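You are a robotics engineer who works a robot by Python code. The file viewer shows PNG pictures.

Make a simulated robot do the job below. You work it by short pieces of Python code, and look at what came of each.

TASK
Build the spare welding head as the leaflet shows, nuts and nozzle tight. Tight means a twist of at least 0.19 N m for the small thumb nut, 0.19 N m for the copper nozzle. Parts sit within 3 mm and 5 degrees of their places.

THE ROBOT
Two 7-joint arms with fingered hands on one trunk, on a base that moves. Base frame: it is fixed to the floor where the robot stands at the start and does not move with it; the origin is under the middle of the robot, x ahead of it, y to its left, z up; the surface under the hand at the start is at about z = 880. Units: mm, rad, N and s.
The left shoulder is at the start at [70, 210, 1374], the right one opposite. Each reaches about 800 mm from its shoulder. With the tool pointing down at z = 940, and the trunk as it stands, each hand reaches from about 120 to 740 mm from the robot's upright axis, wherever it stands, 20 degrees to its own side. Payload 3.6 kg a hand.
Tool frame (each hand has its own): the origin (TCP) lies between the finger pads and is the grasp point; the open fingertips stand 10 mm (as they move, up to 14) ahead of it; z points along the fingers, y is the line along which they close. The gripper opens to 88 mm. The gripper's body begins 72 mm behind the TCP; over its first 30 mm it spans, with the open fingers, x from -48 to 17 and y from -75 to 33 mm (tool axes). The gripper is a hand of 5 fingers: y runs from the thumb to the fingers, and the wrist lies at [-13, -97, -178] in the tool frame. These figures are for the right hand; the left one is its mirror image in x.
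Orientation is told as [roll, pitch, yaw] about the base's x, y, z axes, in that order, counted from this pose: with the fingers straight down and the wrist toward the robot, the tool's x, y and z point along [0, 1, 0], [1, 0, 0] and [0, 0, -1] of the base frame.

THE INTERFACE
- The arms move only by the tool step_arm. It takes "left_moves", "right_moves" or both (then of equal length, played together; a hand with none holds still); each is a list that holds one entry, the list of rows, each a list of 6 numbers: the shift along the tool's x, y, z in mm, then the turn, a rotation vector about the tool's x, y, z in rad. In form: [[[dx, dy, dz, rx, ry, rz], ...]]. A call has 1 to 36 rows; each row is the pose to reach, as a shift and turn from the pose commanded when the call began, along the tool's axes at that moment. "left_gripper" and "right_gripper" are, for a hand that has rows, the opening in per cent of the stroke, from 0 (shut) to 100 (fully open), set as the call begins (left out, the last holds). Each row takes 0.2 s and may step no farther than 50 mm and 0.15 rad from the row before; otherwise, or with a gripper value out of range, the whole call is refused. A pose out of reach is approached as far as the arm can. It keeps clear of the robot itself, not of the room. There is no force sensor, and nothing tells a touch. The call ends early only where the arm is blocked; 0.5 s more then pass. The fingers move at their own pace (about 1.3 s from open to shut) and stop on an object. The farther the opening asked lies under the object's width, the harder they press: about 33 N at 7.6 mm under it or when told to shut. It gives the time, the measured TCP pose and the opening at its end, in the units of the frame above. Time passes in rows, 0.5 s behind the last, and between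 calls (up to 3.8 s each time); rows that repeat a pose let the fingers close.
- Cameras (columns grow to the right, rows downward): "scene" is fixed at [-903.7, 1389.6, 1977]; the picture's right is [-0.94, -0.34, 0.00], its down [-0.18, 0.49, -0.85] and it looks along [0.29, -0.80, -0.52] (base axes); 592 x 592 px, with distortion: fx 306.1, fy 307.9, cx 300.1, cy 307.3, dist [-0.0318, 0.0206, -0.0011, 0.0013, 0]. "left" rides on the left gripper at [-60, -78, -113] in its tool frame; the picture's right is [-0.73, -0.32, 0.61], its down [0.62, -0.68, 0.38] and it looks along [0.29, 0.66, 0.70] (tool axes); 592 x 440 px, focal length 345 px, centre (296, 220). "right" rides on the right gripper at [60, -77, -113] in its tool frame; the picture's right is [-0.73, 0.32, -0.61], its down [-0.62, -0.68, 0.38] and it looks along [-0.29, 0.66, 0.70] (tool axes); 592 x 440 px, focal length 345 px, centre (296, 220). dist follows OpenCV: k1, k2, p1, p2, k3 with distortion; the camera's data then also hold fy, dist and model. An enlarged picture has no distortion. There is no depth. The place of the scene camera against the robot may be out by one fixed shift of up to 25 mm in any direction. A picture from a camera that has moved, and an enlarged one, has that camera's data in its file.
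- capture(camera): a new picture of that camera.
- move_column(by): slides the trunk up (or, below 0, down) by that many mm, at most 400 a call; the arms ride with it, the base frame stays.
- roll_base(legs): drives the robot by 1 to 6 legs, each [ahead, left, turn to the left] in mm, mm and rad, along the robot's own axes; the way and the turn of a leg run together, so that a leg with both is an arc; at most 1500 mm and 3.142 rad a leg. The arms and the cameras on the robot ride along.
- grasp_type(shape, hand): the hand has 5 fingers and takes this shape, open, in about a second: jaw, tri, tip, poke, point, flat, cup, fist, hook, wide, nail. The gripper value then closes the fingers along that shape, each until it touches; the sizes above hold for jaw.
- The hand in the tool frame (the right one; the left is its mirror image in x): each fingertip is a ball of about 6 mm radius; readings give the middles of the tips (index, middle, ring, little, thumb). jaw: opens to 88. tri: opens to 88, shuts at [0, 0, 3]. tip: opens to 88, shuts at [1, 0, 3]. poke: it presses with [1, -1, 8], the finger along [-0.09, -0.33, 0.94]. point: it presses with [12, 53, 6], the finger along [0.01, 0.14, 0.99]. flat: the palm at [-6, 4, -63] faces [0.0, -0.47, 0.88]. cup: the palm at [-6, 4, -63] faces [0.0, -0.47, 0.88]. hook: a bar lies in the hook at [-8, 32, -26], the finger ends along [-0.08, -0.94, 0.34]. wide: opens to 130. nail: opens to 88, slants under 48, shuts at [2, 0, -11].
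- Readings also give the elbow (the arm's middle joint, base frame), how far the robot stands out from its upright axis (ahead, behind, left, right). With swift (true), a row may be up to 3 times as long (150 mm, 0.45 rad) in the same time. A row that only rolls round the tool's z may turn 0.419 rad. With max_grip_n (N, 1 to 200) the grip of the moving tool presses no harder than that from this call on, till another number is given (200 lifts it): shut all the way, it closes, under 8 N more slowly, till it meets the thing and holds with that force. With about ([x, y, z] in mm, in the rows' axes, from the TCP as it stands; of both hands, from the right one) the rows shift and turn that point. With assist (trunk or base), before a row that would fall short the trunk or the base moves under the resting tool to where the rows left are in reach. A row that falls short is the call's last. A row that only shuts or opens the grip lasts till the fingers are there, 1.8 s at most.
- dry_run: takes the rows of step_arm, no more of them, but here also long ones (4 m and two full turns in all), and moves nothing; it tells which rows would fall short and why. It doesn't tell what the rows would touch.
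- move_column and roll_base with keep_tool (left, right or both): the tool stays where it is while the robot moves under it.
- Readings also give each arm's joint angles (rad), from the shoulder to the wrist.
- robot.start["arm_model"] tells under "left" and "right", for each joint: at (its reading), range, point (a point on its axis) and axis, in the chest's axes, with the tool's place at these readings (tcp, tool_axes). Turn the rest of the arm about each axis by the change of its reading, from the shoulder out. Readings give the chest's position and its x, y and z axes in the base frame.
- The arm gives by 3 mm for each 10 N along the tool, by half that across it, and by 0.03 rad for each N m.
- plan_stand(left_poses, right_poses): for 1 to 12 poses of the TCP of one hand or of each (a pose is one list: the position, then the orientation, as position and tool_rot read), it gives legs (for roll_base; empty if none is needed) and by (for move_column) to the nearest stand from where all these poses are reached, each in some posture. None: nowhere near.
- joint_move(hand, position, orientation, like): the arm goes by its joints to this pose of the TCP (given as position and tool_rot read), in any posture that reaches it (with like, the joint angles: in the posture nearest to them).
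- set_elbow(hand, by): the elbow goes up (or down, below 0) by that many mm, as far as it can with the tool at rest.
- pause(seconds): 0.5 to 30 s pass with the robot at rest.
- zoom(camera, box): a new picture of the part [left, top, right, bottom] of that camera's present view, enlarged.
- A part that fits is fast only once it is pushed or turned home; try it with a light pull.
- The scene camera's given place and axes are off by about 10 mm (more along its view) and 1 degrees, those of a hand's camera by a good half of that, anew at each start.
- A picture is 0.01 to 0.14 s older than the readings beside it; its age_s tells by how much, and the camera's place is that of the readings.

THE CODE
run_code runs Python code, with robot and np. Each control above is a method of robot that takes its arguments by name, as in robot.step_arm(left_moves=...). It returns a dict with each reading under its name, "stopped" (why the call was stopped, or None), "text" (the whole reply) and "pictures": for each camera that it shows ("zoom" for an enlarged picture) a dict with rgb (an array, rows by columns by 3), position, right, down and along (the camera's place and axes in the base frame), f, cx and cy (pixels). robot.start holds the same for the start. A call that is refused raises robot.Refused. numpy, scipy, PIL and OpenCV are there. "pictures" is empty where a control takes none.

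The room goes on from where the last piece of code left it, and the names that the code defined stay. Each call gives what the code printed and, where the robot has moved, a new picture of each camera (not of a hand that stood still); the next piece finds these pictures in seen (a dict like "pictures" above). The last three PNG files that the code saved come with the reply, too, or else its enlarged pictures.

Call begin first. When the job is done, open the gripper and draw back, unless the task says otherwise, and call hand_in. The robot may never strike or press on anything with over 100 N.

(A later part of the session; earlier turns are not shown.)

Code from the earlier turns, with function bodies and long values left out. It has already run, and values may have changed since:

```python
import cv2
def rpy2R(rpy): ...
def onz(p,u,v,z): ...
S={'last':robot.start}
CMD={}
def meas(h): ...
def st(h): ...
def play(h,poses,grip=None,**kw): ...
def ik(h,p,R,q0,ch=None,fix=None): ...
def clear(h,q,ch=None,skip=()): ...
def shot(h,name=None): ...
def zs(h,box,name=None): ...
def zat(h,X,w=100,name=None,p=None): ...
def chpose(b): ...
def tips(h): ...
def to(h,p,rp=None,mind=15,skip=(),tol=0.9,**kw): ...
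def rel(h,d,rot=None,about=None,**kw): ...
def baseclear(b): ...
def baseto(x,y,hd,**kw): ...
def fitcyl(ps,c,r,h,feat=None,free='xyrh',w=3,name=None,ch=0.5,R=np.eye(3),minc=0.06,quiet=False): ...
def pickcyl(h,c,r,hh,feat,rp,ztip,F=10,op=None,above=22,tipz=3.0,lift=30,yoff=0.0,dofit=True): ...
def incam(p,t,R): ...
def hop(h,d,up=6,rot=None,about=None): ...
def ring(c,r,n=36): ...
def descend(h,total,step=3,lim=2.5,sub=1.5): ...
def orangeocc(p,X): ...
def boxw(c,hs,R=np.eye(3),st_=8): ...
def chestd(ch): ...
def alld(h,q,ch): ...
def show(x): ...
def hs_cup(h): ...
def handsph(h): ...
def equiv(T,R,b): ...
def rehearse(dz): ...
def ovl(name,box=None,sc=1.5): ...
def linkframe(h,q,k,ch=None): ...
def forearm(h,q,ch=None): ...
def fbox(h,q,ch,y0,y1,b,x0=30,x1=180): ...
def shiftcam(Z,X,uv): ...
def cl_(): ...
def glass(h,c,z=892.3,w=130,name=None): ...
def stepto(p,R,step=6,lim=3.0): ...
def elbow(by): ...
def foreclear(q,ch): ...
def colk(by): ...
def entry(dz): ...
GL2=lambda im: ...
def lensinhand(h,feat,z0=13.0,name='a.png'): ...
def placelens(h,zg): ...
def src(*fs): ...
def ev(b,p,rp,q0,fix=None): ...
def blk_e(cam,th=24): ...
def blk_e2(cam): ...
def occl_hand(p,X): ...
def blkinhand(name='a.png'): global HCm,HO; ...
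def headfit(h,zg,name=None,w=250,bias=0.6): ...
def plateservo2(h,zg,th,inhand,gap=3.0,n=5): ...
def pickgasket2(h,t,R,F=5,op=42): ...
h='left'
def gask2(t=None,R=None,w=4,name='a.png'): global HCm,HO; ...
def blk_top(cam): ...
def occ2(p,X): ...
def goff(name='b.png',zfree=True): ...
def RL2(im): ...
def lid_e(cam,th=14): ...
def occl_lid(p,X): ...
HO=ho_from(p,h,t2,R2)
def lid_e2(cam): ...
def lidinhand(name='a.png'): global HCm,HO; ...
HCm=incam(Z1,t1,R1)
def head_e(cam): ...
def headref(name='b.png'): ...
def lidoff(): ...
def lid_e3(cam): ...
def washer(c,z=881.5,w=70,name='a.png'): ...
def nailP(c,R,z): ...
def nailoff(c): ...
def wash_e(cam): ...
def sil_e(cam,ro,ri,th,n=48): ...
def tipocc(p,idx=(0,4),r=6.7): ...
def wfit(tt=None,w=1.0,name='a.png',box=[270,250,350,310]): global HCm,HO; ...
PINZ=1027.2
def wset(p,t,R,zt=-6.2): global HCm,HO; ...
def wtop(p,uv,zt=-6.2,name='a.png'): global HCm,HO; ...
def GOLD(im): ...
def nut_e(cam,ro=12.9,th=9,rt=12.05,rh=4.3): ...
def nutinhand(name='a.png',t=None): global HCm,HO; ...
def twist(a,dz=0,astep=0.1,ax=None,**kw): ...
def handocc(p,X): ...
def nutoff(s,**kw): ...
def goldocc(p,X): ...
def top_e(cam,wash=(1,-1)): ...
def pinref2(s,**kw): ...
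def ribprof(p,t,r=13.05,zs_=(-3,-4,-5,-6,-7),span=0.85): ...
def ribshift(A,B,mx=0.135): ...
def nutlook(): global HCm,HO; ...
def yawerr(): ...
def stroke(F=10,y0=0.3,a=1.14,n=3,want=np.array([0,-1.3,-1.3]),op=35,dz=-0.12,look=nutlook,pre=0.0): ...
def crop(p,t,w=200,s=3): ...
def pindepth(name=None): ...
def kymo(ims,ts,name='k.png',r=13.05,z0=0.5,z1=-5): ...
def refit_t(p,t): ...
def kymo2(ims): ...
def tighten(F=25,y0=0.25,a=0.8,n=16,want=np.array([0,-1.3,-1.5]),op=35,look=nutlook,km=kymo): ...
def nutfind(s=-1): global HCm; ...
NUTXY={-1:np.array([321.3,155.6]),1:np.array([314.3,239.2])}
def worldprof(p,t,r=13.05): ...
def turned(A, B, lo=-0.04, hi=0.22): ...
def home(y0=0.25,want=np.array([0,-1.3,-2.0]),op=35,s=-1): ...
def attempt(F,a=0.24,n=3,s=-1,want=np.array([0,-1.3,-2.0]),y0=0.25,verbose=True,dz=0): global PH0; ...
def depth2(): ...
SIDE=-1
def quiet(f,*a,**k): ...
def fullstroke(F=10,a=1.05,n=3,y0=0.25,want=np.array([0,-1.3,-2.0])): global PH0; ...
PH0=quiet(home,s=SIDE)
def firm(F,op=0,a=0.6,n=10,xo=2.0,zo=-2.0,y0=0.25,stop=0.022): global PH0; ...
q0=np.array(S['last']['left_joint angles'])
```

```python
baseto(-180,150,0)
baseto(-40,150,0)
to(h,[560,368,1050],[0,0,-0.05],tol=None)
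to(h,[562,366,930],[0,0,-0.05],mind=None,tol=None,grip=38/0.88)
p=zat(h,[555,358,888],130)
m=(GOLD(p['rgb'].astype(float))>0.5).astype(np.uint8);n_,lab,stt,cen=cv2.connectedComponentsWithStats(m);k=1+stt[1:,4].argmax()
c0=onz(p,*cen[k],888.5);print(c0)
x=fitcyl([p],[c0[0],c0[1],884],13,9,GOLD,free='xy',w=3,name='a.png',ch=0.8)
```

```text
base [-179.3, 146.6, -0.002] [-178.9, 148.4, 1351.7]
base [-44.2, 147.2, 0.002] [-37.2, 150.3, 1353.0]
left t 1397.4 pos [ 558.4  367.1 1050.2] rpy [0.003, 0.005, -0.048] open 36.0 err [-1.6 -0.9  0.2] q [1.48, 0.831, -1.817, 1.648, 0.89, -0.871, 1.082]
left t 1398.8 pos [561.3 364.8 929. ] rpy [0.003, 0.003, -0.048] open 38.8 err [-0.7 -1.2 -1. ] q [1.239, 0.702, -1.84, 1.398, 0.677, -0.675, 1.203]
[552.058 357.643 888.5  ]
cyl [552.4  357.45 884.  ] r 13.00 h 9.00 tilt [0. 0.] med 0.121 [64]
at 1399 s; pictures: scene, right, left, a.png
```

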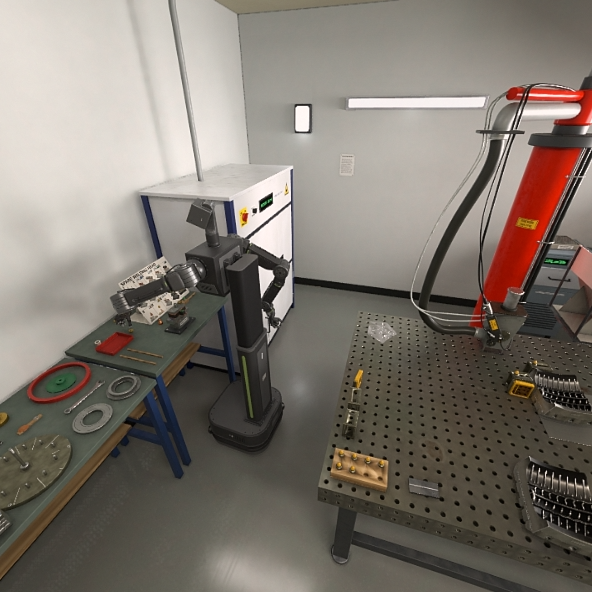

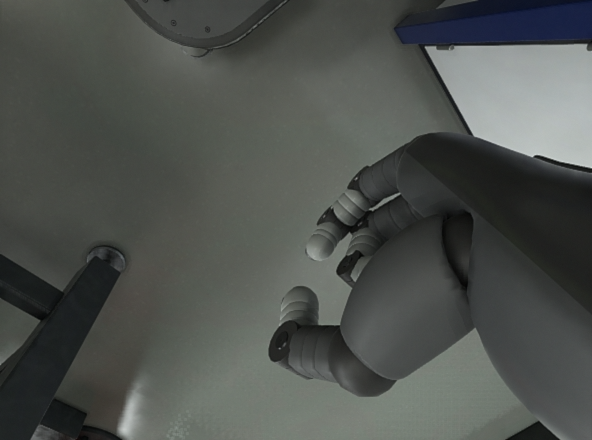

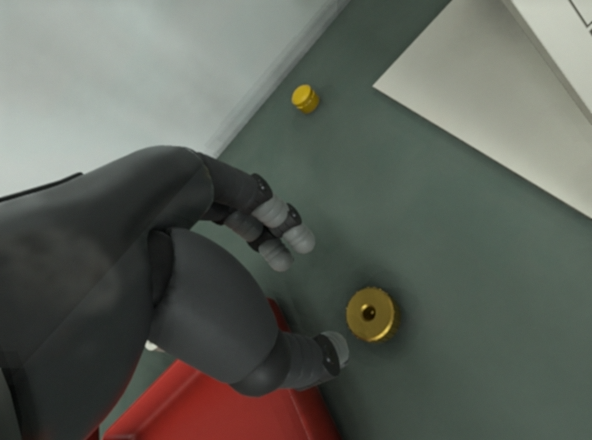

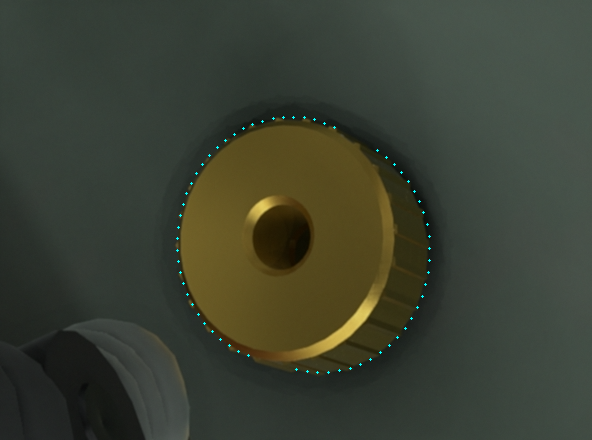

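```python
c=pickcyl(h,[552.4,357.5,884],13,9,GOLD,[0,0,-0.05],888.3,F=10,op=38,yoff=-1.3)
p,t,R=nutinhand(t=np.array([0,-1.3,-0.8]))
to(h,[500,400,1075],[0,0,0.1],step=25,tol=None)
baseto(-180,150,0)
baseto(-185,10,0)
SIDE=1
RN=rpy2R([0,0,0.25])
Pt=np.r_[NUTXY[1],PINZ]+[0,0,12.6+8]-RN@HO[0]
to(h,[Pt[0],Pt[1],1075],RN,step=20,tol=None)
to(h,Pt,RN,mind=None,step=10,tol=None)
d=nutoff(1)
```

```text
left t 1399.6 pos [552.5 357.  913.3] rpy [0.004, 0.001, -0.049] open 38.8 err [-1.198 -0.435  0.   ] q [1.19, 0.684, -1.826, 1.395, 0.609, -0.681, 1.253]
cyl [553.21 358.   884.  ] r 13.00 h 9.00 tilt [0. 0.] med 0.168 [64]
left t 1401.6 pos [556.1 357.4 896.9] rpy [-0.001, -0.007, -0.056] open 38.8 err [ 1.592 -0.538 -0.4  ] q [1.152, 0.66, -1.817, 1.332, 0.585, -0.634, 1.255]
left t 1402.6 pos [555.6 357.4 892. ] rpy [-0.002, -0.007, -0.055] open 38.8 err [ 1.092 -0.538  0.7  ] q [1.152, 0.644, -1.843, 1.306, 0.576, -0.611, 1.278]
left t 1404.7 pos [555.5 357.5 892.2] rpy [-0.002, -0.008, -0.053] open 18.0 err [ 0.992 -0.438  0.9  ] q [1.152, 0.644, -1.841, 1.306, 0.576, -0.611, 1.278]
[[-7.0, 13.4, 3.4], [8.4, 13.2, 3.2], [21.1, -5.7, -51.8], [29.9, -6.6, -56.9], [-0.1, -18.1, 2.0]]
left t 1406.1 pos [554.  357.4 921.6] rpy [-0.002, -0.008, -0.053] open 18.0 err [-0.508 -0.538  0.3  ] q [1.206, 0.695, -1.829, 1.405, 0.618, -0.674, 1.246]
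fit3 [555.47 357.96 923.42] rot [0.016 0.015 0.   ] med 0.048 93
in tool [ 0.85 -1.15 -2.28]
left t 1407.9 pos [ 499.7  399.4 1075.3] rpy [-0.004, -0.002, 0.095] open 17.8 err [-0.3 -0.6  0.3] q [1.501, 1.038, -1.782, 1.946, 0.803, -1.047, 1.264]
base [-174.8, 153.0, 0.002] [-176.4, 153.4, 1343.3]
base [-185.0, 9.7, 0.005] [-184.0, 8.1, 1343.5]
left t 1413.0 pos [ 314.7  240.  1074.4] rpy [-0.002, 0.004, 0.251] open 16.6 err [-0.925  1.338 -0.6  ] q [1.468, 1.035, -1.763, 2.115, 0.717, -1.272, 1.527]
left t 1414.1 pos [ 314.7  239.7 1044.9] rpy [-0.002, 0.004, 0.251] open 16.6 err [-0.925  1.038 -0.619] q [1.4, 1.016, -1.782, 2.08, 0.641, -1.234, 1.562]
fit3 [ 313.46  239.79 1045.63] rot [-0.025  0.013 -0.   ] med 0.04 95
in tool [ 1.01 -1.1  -1.71]
fit3 [ 317.83  197.03 1010.97] rot [0.    0.    0.082] med 0.181 148
pin by head [ 314.39  238.89 1012.47] by washer [ 314.62  238.83 1012.47]
nut off [-1.27  0.63  8.92] axis [0.013 0.025 1.   ]
at 1414 s; pictures: scene, right, left, a.png, b.png, c.png
```

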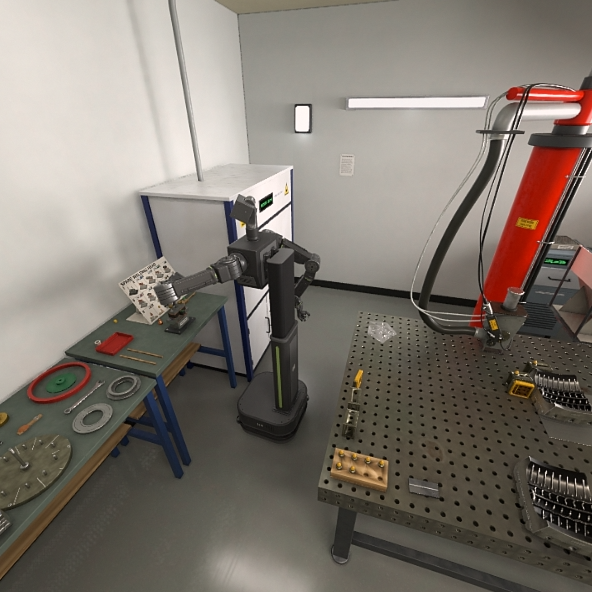

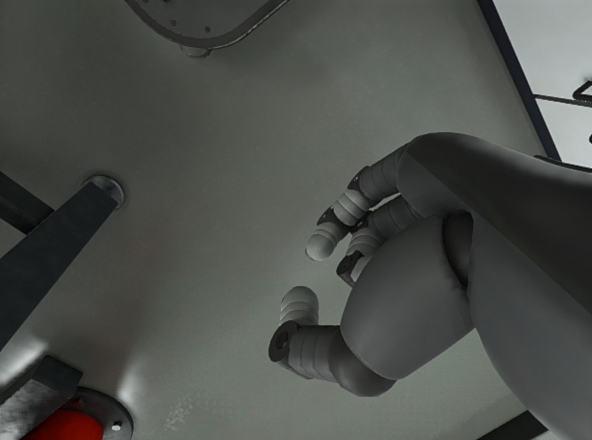

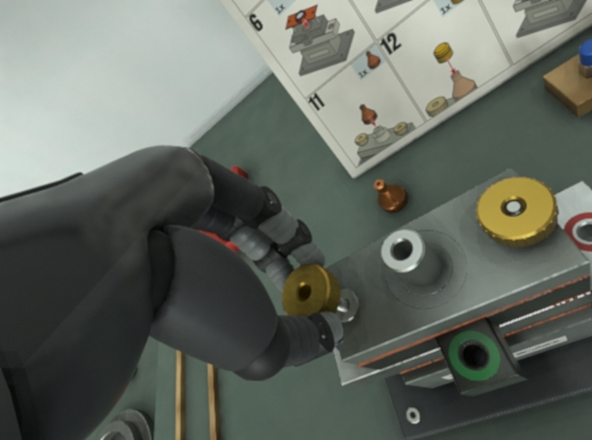

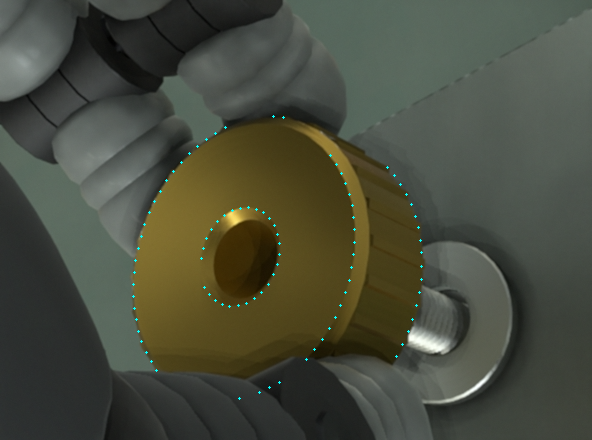

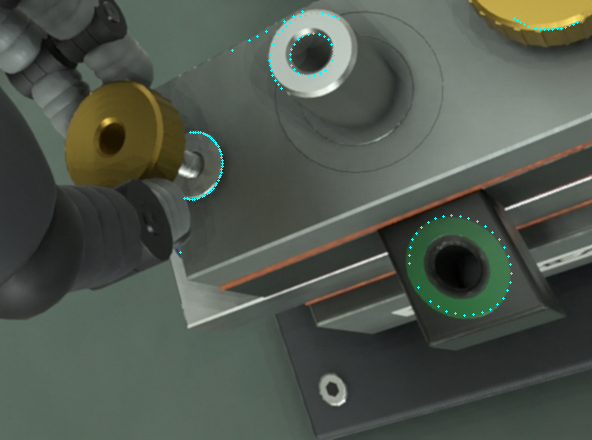

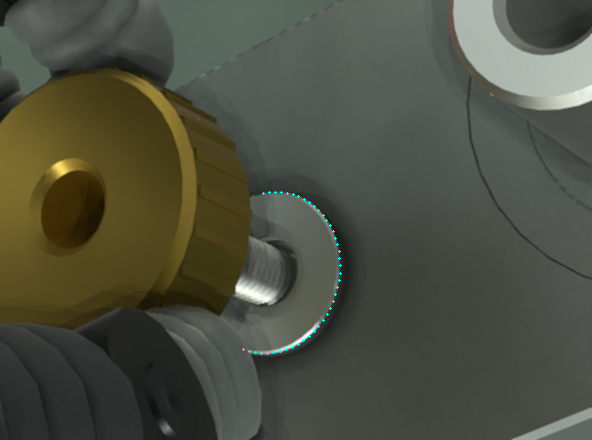

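```python
_top_e=top_e
def top_e(cam):
    E=_top_e(cam,wash=(SIDE,))
    P,T=ring((0,0,0),18.12,60);u=cam[:2]/np.linalg.norm(cam[:2]);k=(P[:,:2]@u)>-9;E.append((P[k],T[k],None,0.7))
    return E
d=nutoff(1)
for i in range(5):
    hop(h,[-0.75*d[0],-0.75*d[1],1.5-d[2]],up=3 if i else 1)
    d=nutoff(1)
    if np.linalg.norm(d[:2])<0.5: break
st(h)
```

```text
fit3 [ 313.47  239.81 1045.59] rot [-0.025  0.011 -0.   ] med 0.034 94
in tool [ 1.04 -1.08 -1.67]
fit3 [ 317.68  196.68 1011.68] rot [0.    0.    0.082] med 0.151 169
pin by head [ 314.24  238.53 1013.18] by washer [ 314.34  238.51 1013.18]
nut off [-1.05  0.99  8.18] axis [0.011 0.025 1.   ]
fit3 [ 314.63  239.06 1040.06] rot [-0.018  0.025 -0.   ] med 0.048 97
in tool [ 1.56 -0.84 -2.06]
fit3 [ 317.57  197.13 1012.07] rot [0.    0.    0.082] med 0.136 152
pin by head [ 314.13  238.99 1013.57] by washer [ 314.14  238.98 1013.57]
nut off [ 0.27 -0.23  2.24] axis [0.025 0.018 1.   ]
left t 1416.2 pos [ 316.   237.7 1038.9] rpy [-0.004, 0.004, 0.251] open 17.2 err [-0.41  -0.222  0.06 ] q [1.396, 1.004, -1.801, 2.065, 0.625, -1.218, 1.58]
at 1416 s; pictures: scene, left, a.png, b.png, c.png
```

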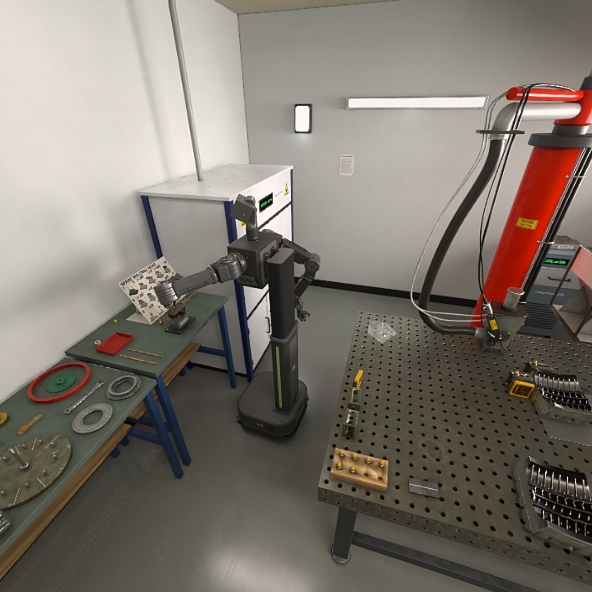

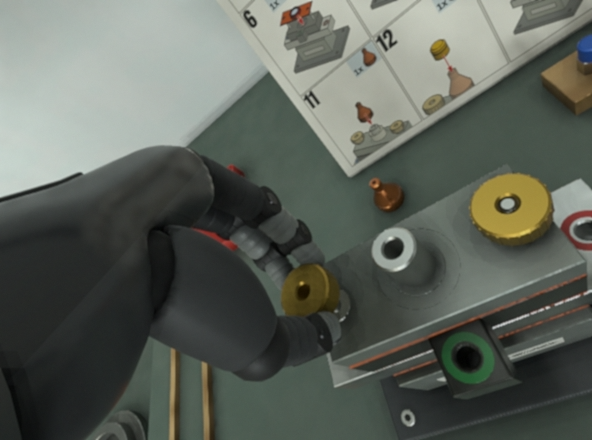

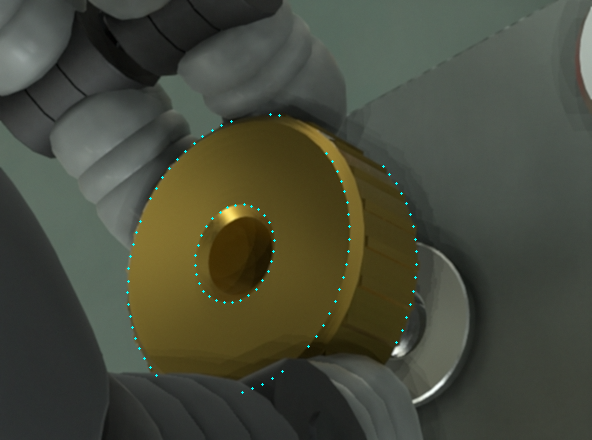

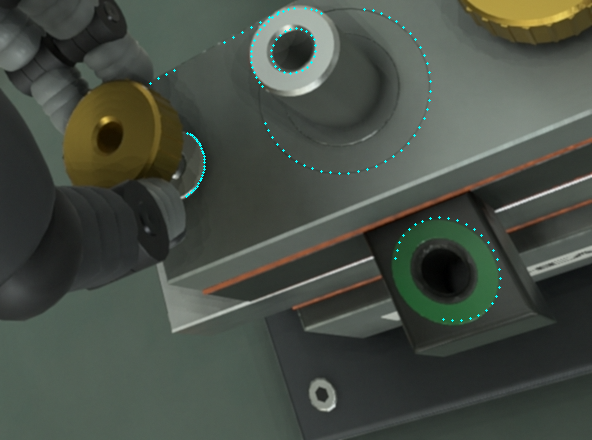

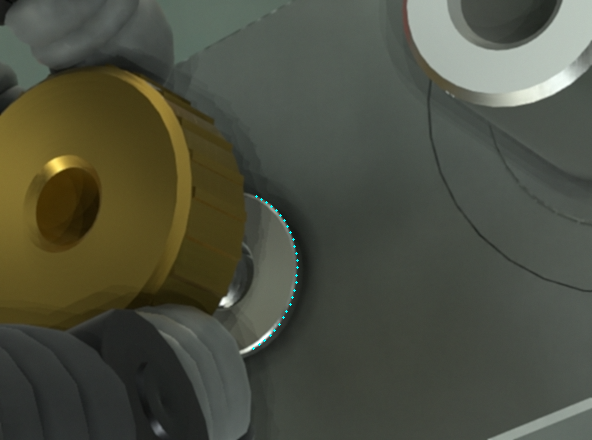

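```python
descend(h,4.5,step=4.5,sub=0.9);d=quiet(nutoff,1);print(d,HO[0])
z0=HO[0][2]
for i in range(8):
    if meas(h)[0][2]-CMD[h][0][2]>2.6 or HO[0][2]<-3.2: break
    descend(h,1.5,step=1.5,sub=0.75)
    d=quiet(nutoff,1);print('   ',d,HO[0])
```

```text
z 1034.3 err [-0.7  1.2 -0. ] drot [-0.003  0.003  0.001] open 17.4
[ 0.698  0.722 -2.19 ] [ 1.341 -0.388 -2.215]
 z 1033.2 err [-0.9  0.7  0.4] drot [-0.003  0.003  0.001] open 17.4
    [ 0.434  0.969 -3.998] [ 1.167 -0.606 -1.884]
 z 1032.7 err [-0.9  0.8  1.4] drot [-0.005  0.003  0.001] open 17.7
    [ 0.246  0.805 -4.436] [ 1.264 -0.883 -1.983]
 z 1028.8 err [-1.4  1.5 -1. ] drot [-0.003  0.003  0.001] open 17.7
    [ 0.031  0.803 -6.128] [ 1.249 -1.089 -2.034]
 z 1027.6 err [-1.4  2.3 -0.7] drot [-0.005  0.003  0.001] open 18.1
    [ 0.788  1.175 -9.381] [ 1.468 -1.033 -2.971]
 z 1027.5 err [-1.4  2.4  0.7] drot [-0.005  0.003  0.001] open 17.8
    [ 0.884  1.327 -9.531] [ 1.609 -0.882 -2.77 ]
 z 1026.9 err [-1.3  1.6  1.6] drot [-0.004  0.001  0.001] open 18.0
    [ 0.751  1.135 -9.67 ] [ 1.591 -1.269 -3.641]
at 1422 s; pictures: scene, left, c.png, a.png, b.png
```

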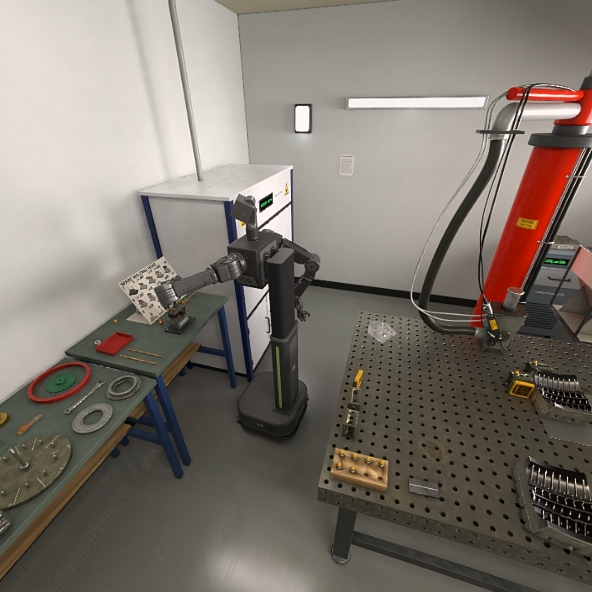

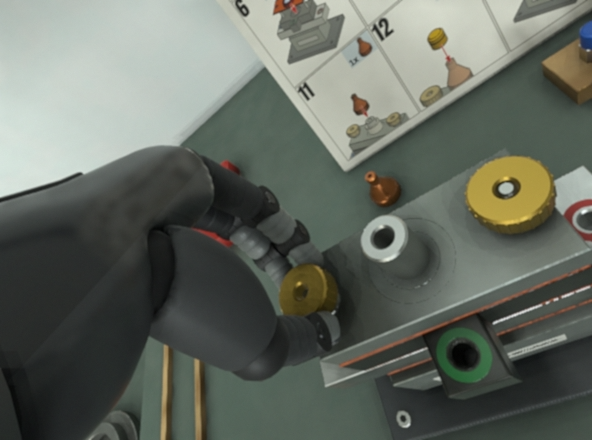

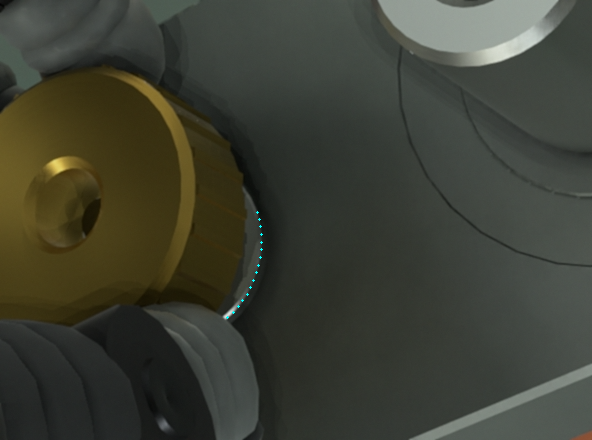

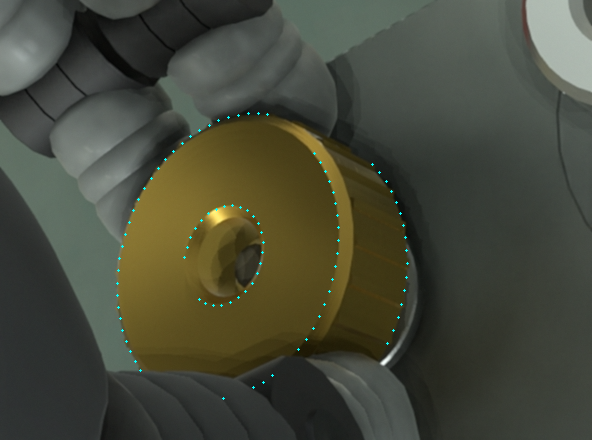

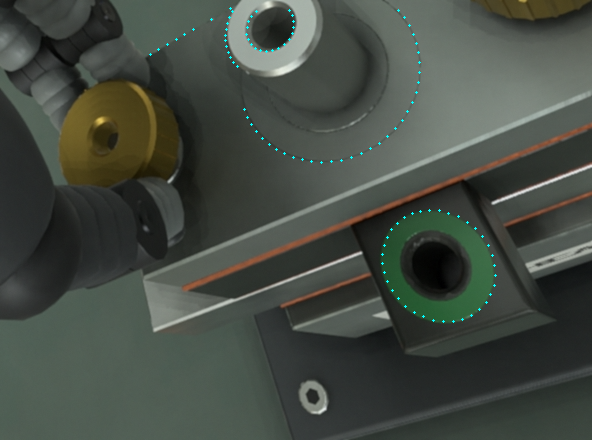

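```python
NUTZ={'z':1030.0}
def nutfind(s=-1):
    global HCm
    p=shot(h);HCm=incam(p,np.r_[NUTXY[s],NUTZ['z']],np.eye(3));nutlook();return nutlook()
NUTXY[1]=np.array([314.8,239.3])
print('depth',pindepth('m.png'))
twist(-0.95,dz=-0.2);st(h);nutlook();print('depth',pindepth('m.png'))
PH0=home(0.3,s=1);print('depth',pindepth('m.png'))
for k in range(4):
    fullstroke(10,a=1.0,n=2,y0=0.3);NUTZ['z']-=0.16
```

```text
depth 4.44
left t 1424.3 pos [ 315.6  238.7 1025.8] rpy [0.001, -0.006, -0.7] open 18.6 err [0.868 1.585 0.66 ] q [1.553, 1.101, -2.018, 1.878, 1.262, -0.49, 0.223]
depth 4.28
home [-0.4 -0.6 -2.1] [ 315.6  239.5 1029.8]
depth 4.58
F 10 (open,yawerr,thumb x) [(18.2, -0.004, -0.8), (18.2, -0.002, -0.1)] turned mod .262 -0.04 0.33 depth 4.12
F 10 (open,yawerr,thumb x) [(15.5, 0.003, 0.4), (16.8, -0.003, 0.6)] turned mod .262 0.122 0.74 depth 3.98
F 10 (open,yawerr,thumb x) [(15.4, -0.004, 0.8), (16.1, -0.004, 1.0)] turned mod .262 -0.036 0.72 depth 3.84
F 10 (open,yawerr,thumb x) [(16.6, -0.002, 0.5), (15.7, -0.003, 1.0)] turned mod .262 -0.038 0.67 depth 3.66
at 1475 s; pictures: scene, left, a.png, m.png
```

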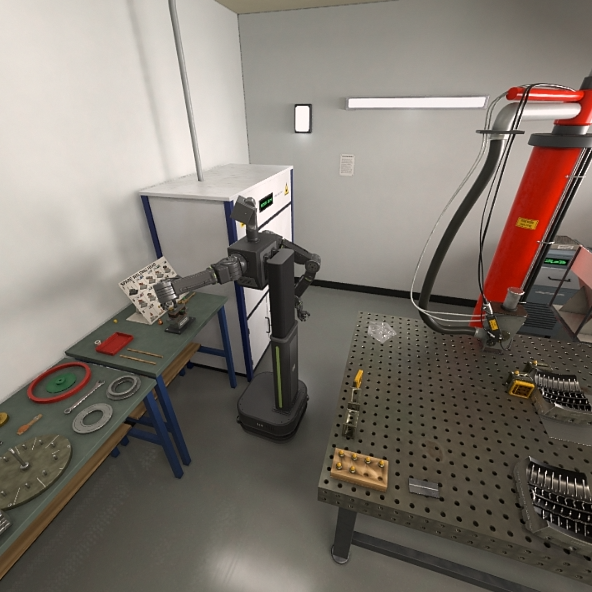

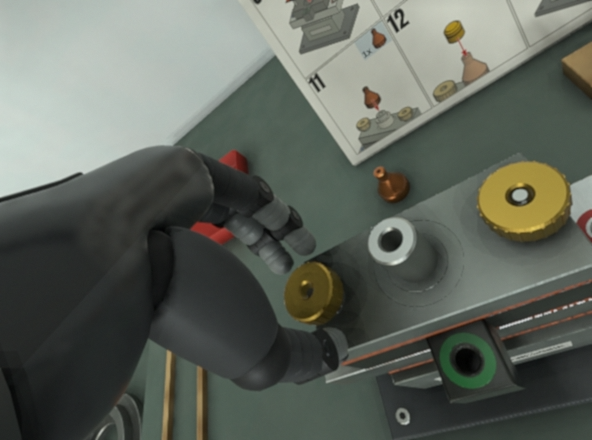

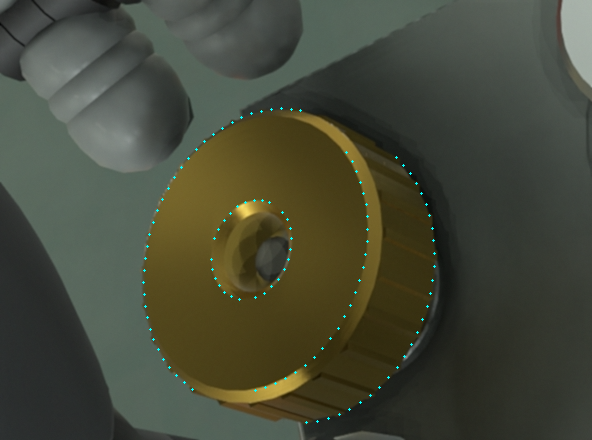

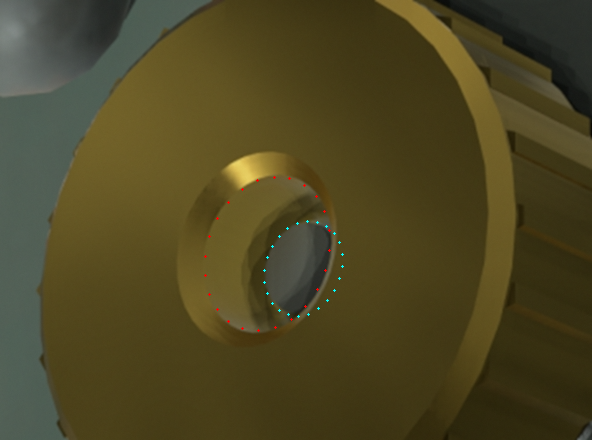

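```python
WN=np.array([0.8,-1.3,-2.0])
for k in range(12):
    fullstroke(10,a=1.0,n=2,y0=0.3,want=WN);NUTZ['z']=max(1026.6,NUTZ['z']-0.16)
```

```text
F 10 (open,yawerr,thumb x) [(14.8, -0.004, 0.7), (14.7, 0.001, 0.8)] turned mod .262 0.186 0.5 depth 3.5
F 10 (open,yawerr,thumb x) [(18.4, -0.001, 0.6), (18.5, -0.001, 0.6)] turned mod .262 0.072 0.57 depth 3.34
F 10 (open,yawerr,thumb x) [(16.8, -0.001, -0.2), (18.0, -0.003, -0.1)] turned mod .262 0.178 0.6 depth 3.14
F 10 (open,yawerr,thumb x) [(16.2, -0.001, -0.8), (16.2, 0.001, 0.9)] turned mod .262 -0.018 0.79 depth 3.0
F 10 (open,yawerr,thumb x) [(15.9, 0.0, 0.6), (15.5, -0.002, -0.2)] turned mod .262 -0.04 0.64 depth 2.86
F 10 (open,yawerr,thumb x) [(17.5, 0.001, -0.3), (17.4, -0.005, -0.3)] turned mod .262 -0.018 0.51 depth 2.68
F 10 (open,yawerr,thumb x) [(15.9, -0.002, 0.4), (15.6, -0.003, 0.4)] turned mod .262 -0.004 0.83 depth 2.52
F 10 (open,yawerr,thumb x) [(16.6, -0.005, 1.4), (16.1, -0.0, 0.8)] turned mod .262 0.01 0.9 depth 2.36
F 10 (open,yawerr,thumb x) [(16.4, -0.002, 0.2), (15.6, -0.001, -0.1)] turned mod .262 0.002 0.8 depth 2.18
F 10 (open,yawerr,thumb x) [(17.3, -0.005, -0.9), (16.8, -0.002, -0.9)] turned mod .262 0.188 0.42 depth 2.04
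F 10 (open,yawerr,thumb x) [(17.3, 0.003, -1.2), (18.2, 0.0, 0.4)] turned mod .262 -0.038 0.76 depth 1.84
F 10 (open,yawerr,thumb x) [(18.0, 0.0, -1.0), (18.8, 0.001, 0.1)] turned mod .262 0.048 0.41 depth 1.66
at 1601 s; pictures: scene, a.png, m.png
```

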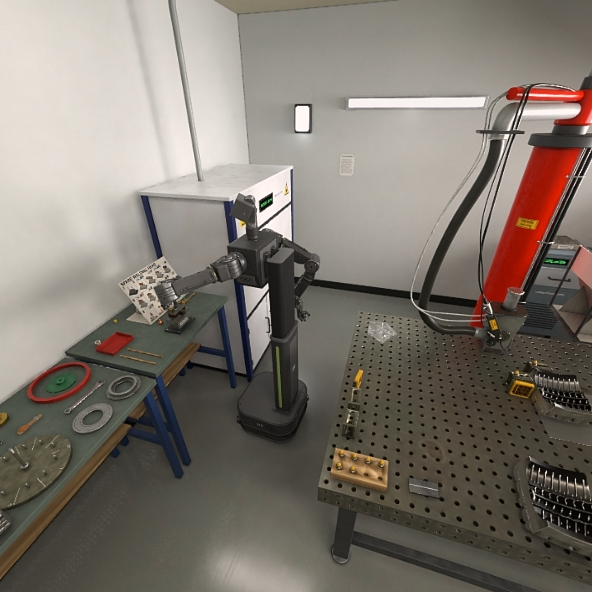

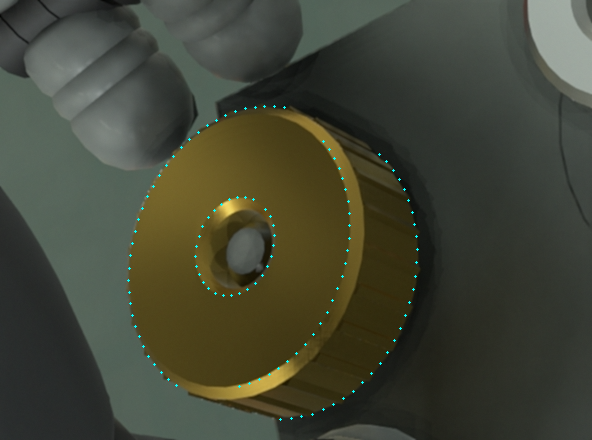

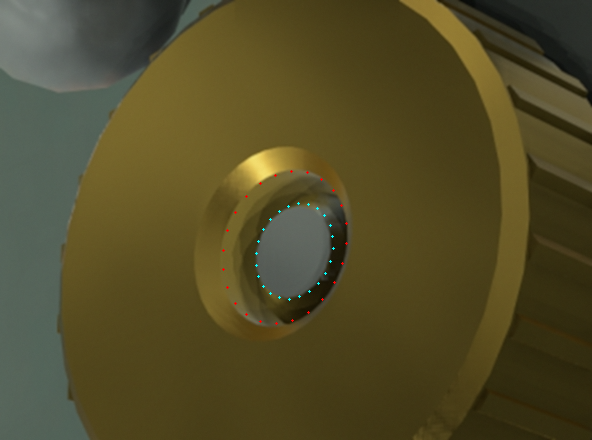

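```python
def fullstroke(F=10,a=1.05,n=3,y0=0.25,want=np.array([0,-1.3,-2.0])):
    global PH0
    ax=CMD[h][0]+CMD[h][1]@HO[0]
    play(h,[CMD[h]]*3,grip=0,max_grip_n=F);log=[]
    for i in range(n):
        twist(-a/n,ax=ax,astep=0.1);T=tips(h);log.append((S['last']['left_opening'],yawerr(),float(T[4,0])))
        if S['last']['left_opening']<9 or T[4,0]>want[0]+3.2: break
    B=quiet(home,y0,want,s=SIDE);r=turned(PH0,B);PH0=B;pd=float(pindepth('m.png'))
    print('F',F,log,'turned',r[0],float(r[1]),'depth',pd);return r,pd
WN=np.array([1.3,-1.3,-2.0]);still=0
for k in range(13):
    r,pd=fullstroke(11,a=1.0,n=2 if k<4 else 5,y0=0.3,want=WN);NUTZ['z']=max(1026.6,NUTZ['z']-0.16)
    still=still+1 if abs(r[0])<0.012 and r[1]>0.95 else 0
    if still>=2: break
```

```text
F 11 [(17.7, -0.003, -0.5), (17.5, -0.004, 0.1)] turned 0.124 0.48 depth 1.44
F 11 [(15.5, -0.004, -1.4), (14.4, -0.002, -0.9)] turned -0.04 0.54 depth 1.28
F 11 [(15.2, 0.0, -0.2), (15.1, -0.004, -0.2)] turned -0.012 0.69 depth 1.14
F 11 [(13.6, 0.002, -0.4), (12.5, -0.0, 0.5)] turned 0.0 0.48 depth 0.96
F 11 [(13.4, -0.0, -0.7), (13.3, 0.0, -0.7), (13.4, 0.003, 0.6), (13.7, -0.002, -0.6), (13.3, -0.001, -0.8)] turned -0.014 0.91 depth 0.82
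F 11 [(13.4, -0.001, -2.8), (14.1, 0.002, 0.3), (14.1, -0.001, 0.3), (14.2, 0.002, 0.3), (14.2, 0.002, 0.3)] turned -0.032 0.85 depth 0.64
F 11 [(17.6, 0.004, -0.7), (18.1, -0.001, 0.6), (18.6, 0.001, 0.6), (18.7, -0.001, 0.6), (18.5, -0.003, 0.8)] turned 0.172 0.37 depth 0.56
F 11 [(17.1, 0.002, -3.1), (16.6, -0.0, -1.1), (17.1, -0.001, -1.1), (17.1, 0.003, -0.6), (17.1, -0.002, 1.0)] turned 0.122 0.45 depth 0.42
F 11 [(18.5, 0.001, -0.4), (17.9, -0.001, -0.4), (18.0, 0.0, -0.4), (17.8, -0.001, -1.4), (18.9, -0.003, -0.6)] turned 0.02 0.59 depth 0.36
F 11 [(18.7, 0.002, -3.6), (18.5, -0.0, -2.1), (18.5, -0.0, -1.7), (18.0, 0.003, 0.4), (17.5, 0.004, 0.4)] turned -0.008 0.54 depth 0.28
F 11 [(16.1, 0.002, -2.0), (15.6, 0.005, 0.0), (15.7, 0.002, 0.0), (15.8, 0.001, -1.8), (15.5, 0.002, 3.4)] turned 0.034 0.88 depth 0.24
F 11 [(17.1, -0.002, -2.1), (15.8, 0.007, -3.0), (15.9, 0.001, -1.8), (17.4, 0.008, -0.3), (16.3, -0.0, 3.7)] turned 0.0 0.99 depth 0.64
F 11 [(18.4, -0.0, -2.1), (18.3, 0.0, -4.3), (19.0, -0.001, -1.9), (18.3, -0.001, 6.0)] turned -0.002 0.99 depth 0.28
at 1756 s; pictures: scene, a.png, m.png
```

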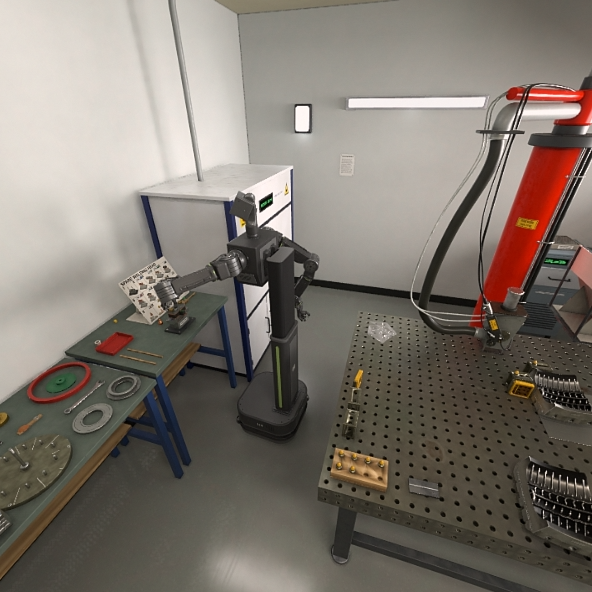

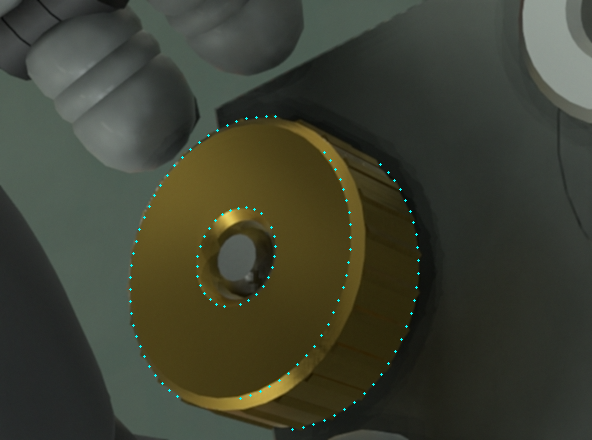

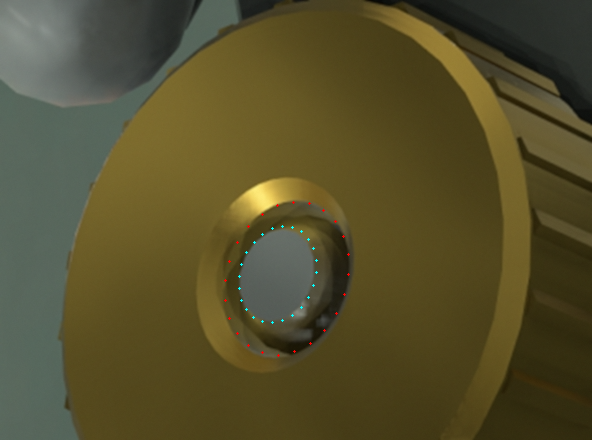

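```python
ax=CMD[h][0]+CMD[h][1]@HO[0];idle=[]
for i in range(8): twist(-0.06,ax=ax);idle.append(yawerr())
print('idle',idle)
firm(15,y0=0.3)
```

```text
idle [-0.002, -0.0, -0.001, -0.001, -0.002, -0.002, 0.002, -0.003]
start [ 2.5 -1.5 -2. ] moved 0.0 0.98
closed 17.4 -0.002 [[-8.7, 12.7, 2.9], [8.2, 14.6, 4.3], [0.9, -17.1, 2.1]]
   16.5 0.002 [-0.6 -0.5 -1. ] [[-6.9, 13.3, 3.5], [8.2, 14.6, 4.3], [0.9, -17.1, 2.1]]
   15.0 0.003 [-0.7  0.1 -0.9] [[-8.2, 13.5, 2.9], [8.9, 13.4, 4.3], [-1.0, -16.3, 2.7]]
   15.0 0.004 [-2.1  2.  -0.1] [[-7.3, 12.8, 3.5], [7.4, 12.6, 3.8], [-2.4, -15.7, 1.9]]
   15.7 0.001 [-1.7  2.1 -0. ] [[-7.1, 13.1, 3.7], [7.4, 12.6, 3.8], [-2.4, -15.7, 1.9]]
   16.0 0.01 [-1.9  2.6 -0.3] [[-7.1, 13.1, 3.7], [7.4, 12.6, 3.8], [-0.8, -16.1, 1.9]]
   16.1 0.008 [-0.4  3.   0.5] [[-6.9, 14.2, 3.3], [8.2, 12.6, 4.5], [-0.8, -16.1, 1.9]]
   15.8 -0.002 [-2.  -0.3 -0.9] [[-6.2, 11.6, 2.8], [6.9, 14.0, 4.7], [1.0, -16.2, 0.8]]
   16.1 0.006 [-2.1  0.2 -0.7] [[-8.0, 12.1, 3.7], [6.9, 14.0, 4.7], [0.1, -16.2, 2.1]]
   15.7 0.004 [-0.8  2.7 -0. ] [[-8.1, 13.0, 2.9], [6.9, 14.0, 4.7], [4.8, -14.8, 1.7]]
F 15 turned mod .262 -0.002 0.99 depth 0.24
at 1781 s; pictures: scene, g.png, a.png, m.png
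```

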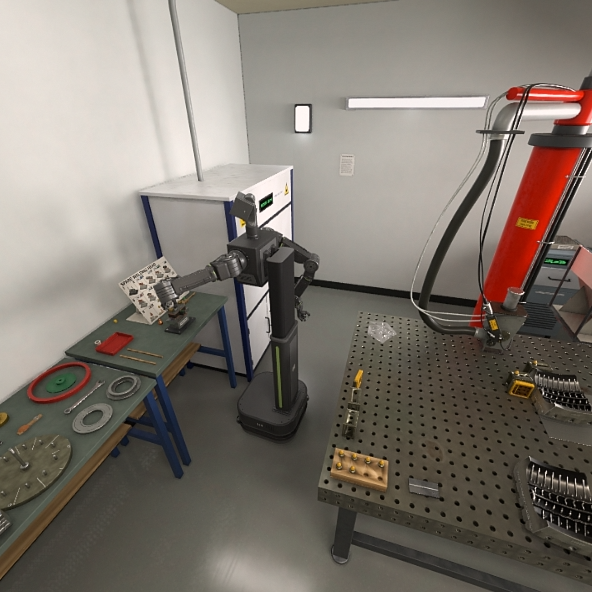

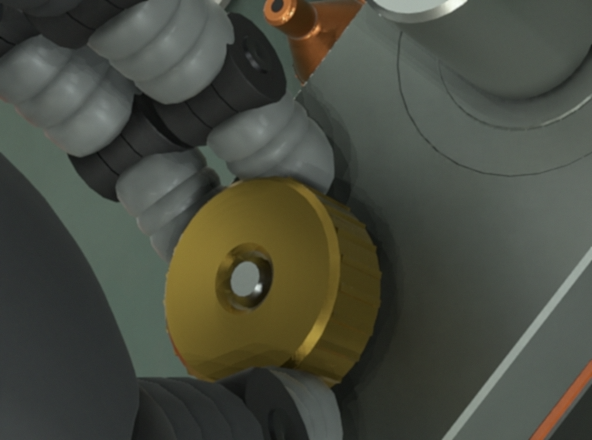

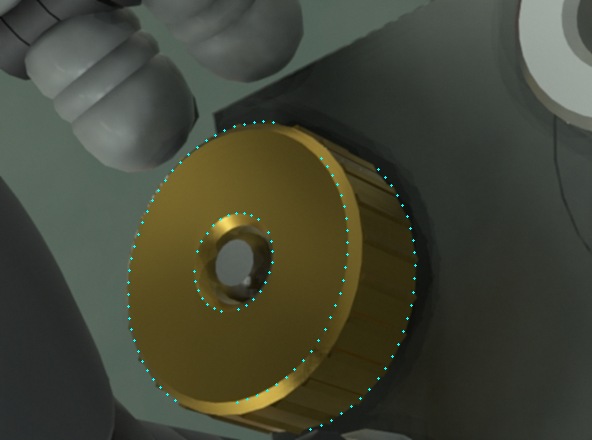

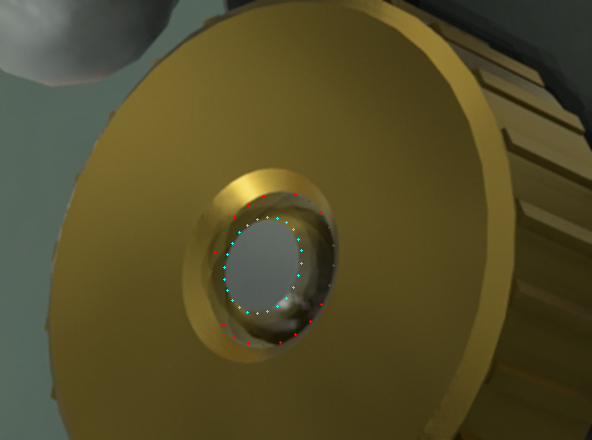

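```python
firm(22,op=13,a=0.5,n=10,xo=2.3,y0=0.3)
```

```text
start [ 2.1 -1.1 -1.7] moved 0.002 1.0
closed 15.1 -0.005 [[-8.2, 13.1, 2.8], [7.2, 12.9, 3.1], [0.2, -17.8, 2.6]]
   15.1 -0.001 [-2.5  1.3 -0.4] [[-7.9, 12.1, 4.0], [7.4, 12.1, 2.8], [-1.0, -16.8, 2.9]]
   15.4 0.001 [-2.2  1.4 -0.7] [[-6.5, 13.1, 2.7], [6.3, 13.1, 2.5], [-1.2, -17.4, 1.8]]
   15.5 0.002 [-2.2  1.5 -0.5] [[-8.3, 13.4, 3.1], [8.5, 12.5, 2.6], [-1.2, -16.6, 3.3]]
   15.5 0.001 [-2.1  1.6 -0.8] [[-7.3, 13.5, 3.6], [8.5, 12.5, 2.6], [-1.5, -16.6, 2.1]]
   15.5 0.002 [-2.   1.6 -0.6] [[-7.3, 13.5, 3.6], [8.5, 12.5, 2.6], [-0.9, -17.1, 2.9]]
   15.6 0.004 [-1.9  1.7 -0.6] [[-7.3, 13.5, 3.6], [8.0, 11.9, 2.8], [-0.9, -17.1, 2.9]]
   15.5 0.01 [-1.7  2.1 -0.5] [[-7.3, 13.5, 3.6], [8.0, 12.9, 3.5], [-2.4, -16.6, 2.7]]
   14.8 0.003 [-1.6 -1.5 -1.1] [[-6.9, 11.8, 3.0], [8.0, 14.2, 3.9], [1.2, -17.8, 3.1]]
   15.7 0.002 [-2.2 -1.4  0.9] [[-6.9, 11.8, 3.0], [6.8, 14.6, 4.8], [-0.3, -17.2, 2.8]]
   14.6 0.002 [-2.7 -0.4  0.1] [[-7.9, 11.3, 3.8], [8.4, 13.8, 4.0], [-1.3, -17.3, 3.1]]
F 22 turned mod .262 -0.002 1.0 depth 0.24
at 1797 s; pictures: scene, g.png, a.png, m.png
```

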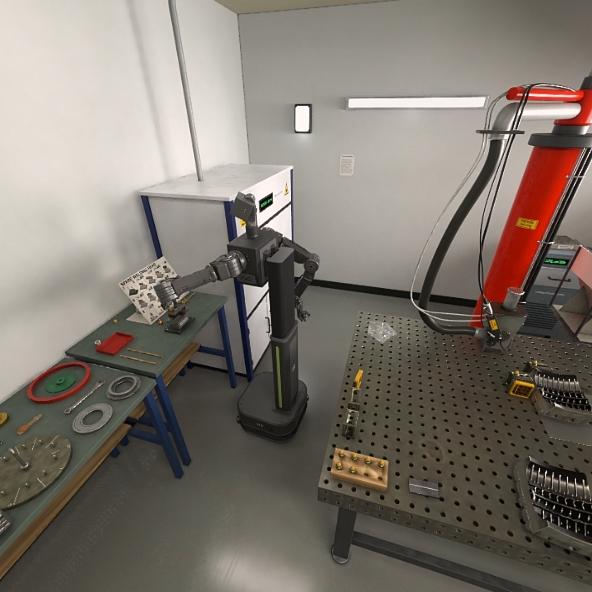

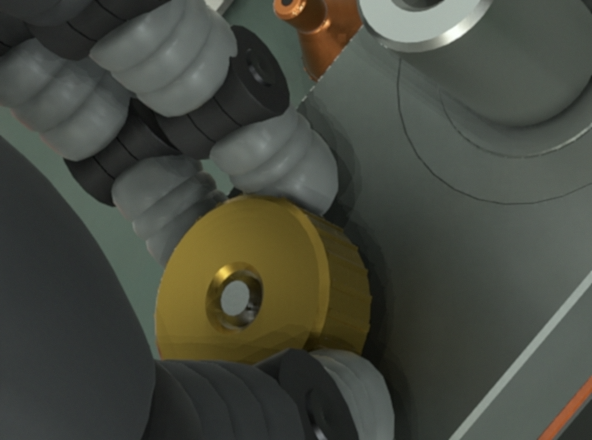

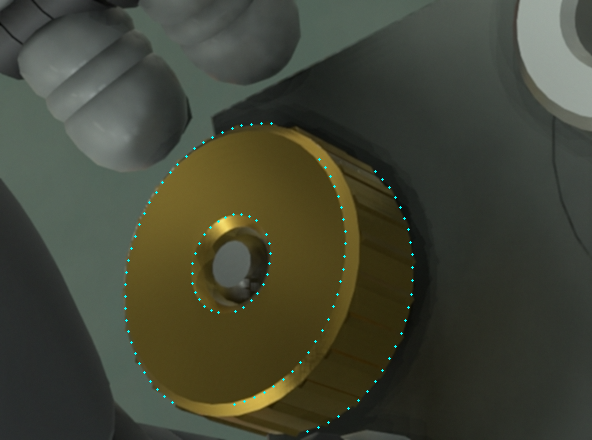

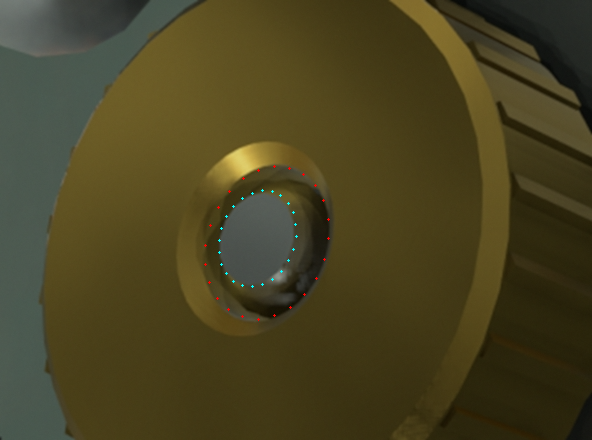

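```python
firm(25,op=8,a=0.3,n=6,xo=2.3,y0=0.3)
```

```text
start [ 2.  -1.3 -1.8] moved -0.002 1.0
closed 16.7 -0.001 [[-6.6, 14.0, 2.9], [9.2, 14.2, 2.7], [1.1, -14.2, 2.4]]
   16.6 -0.002 [-3.2 -0.6 -1.1] [[-6.6, 14.0, 2.9], [9.2, 14.2, 2.7], [0.3, -15.7, 2.6]]
   16.6 0.001 [-3.   1.2 -0.6] [[-6.6, 14.0, 2.9], [7.9, 13.3, 2.5], [-0.7, -15.2, 1.5]]
   16.6 -0.0 [-2.9  1.6 -0.6] [[-6.6, 14.0, 2.9], [6.8, 13.7, 2.3], [-1.8, -14.4, 2.7]]
   16.6 0.003 [-2.7  1.7 -0.6] [[-6.6, 14.0, 2.9], [6.8, 13.7, 2.3], [-1.8, -14.4, 2.7]]
   16.6 0.007 [-2.5  1.7 -0.5] [[-6.6, 14.0, 2.9], [6.8, 13.7, 2.3], [-1.8, -14.4, 2.7]]
   16.8 0.007 [-2.4  1.9 -0.5] [[-6.6, 14.0, 2.9], [6.8, 13.7, 2.3], [-1.8, -14.4, 2.7]]
F 25 turned mod .262 0.002 0.98 depth 0.28
at 1809 s; pictures: scene, g.png, a.png, m.png
```

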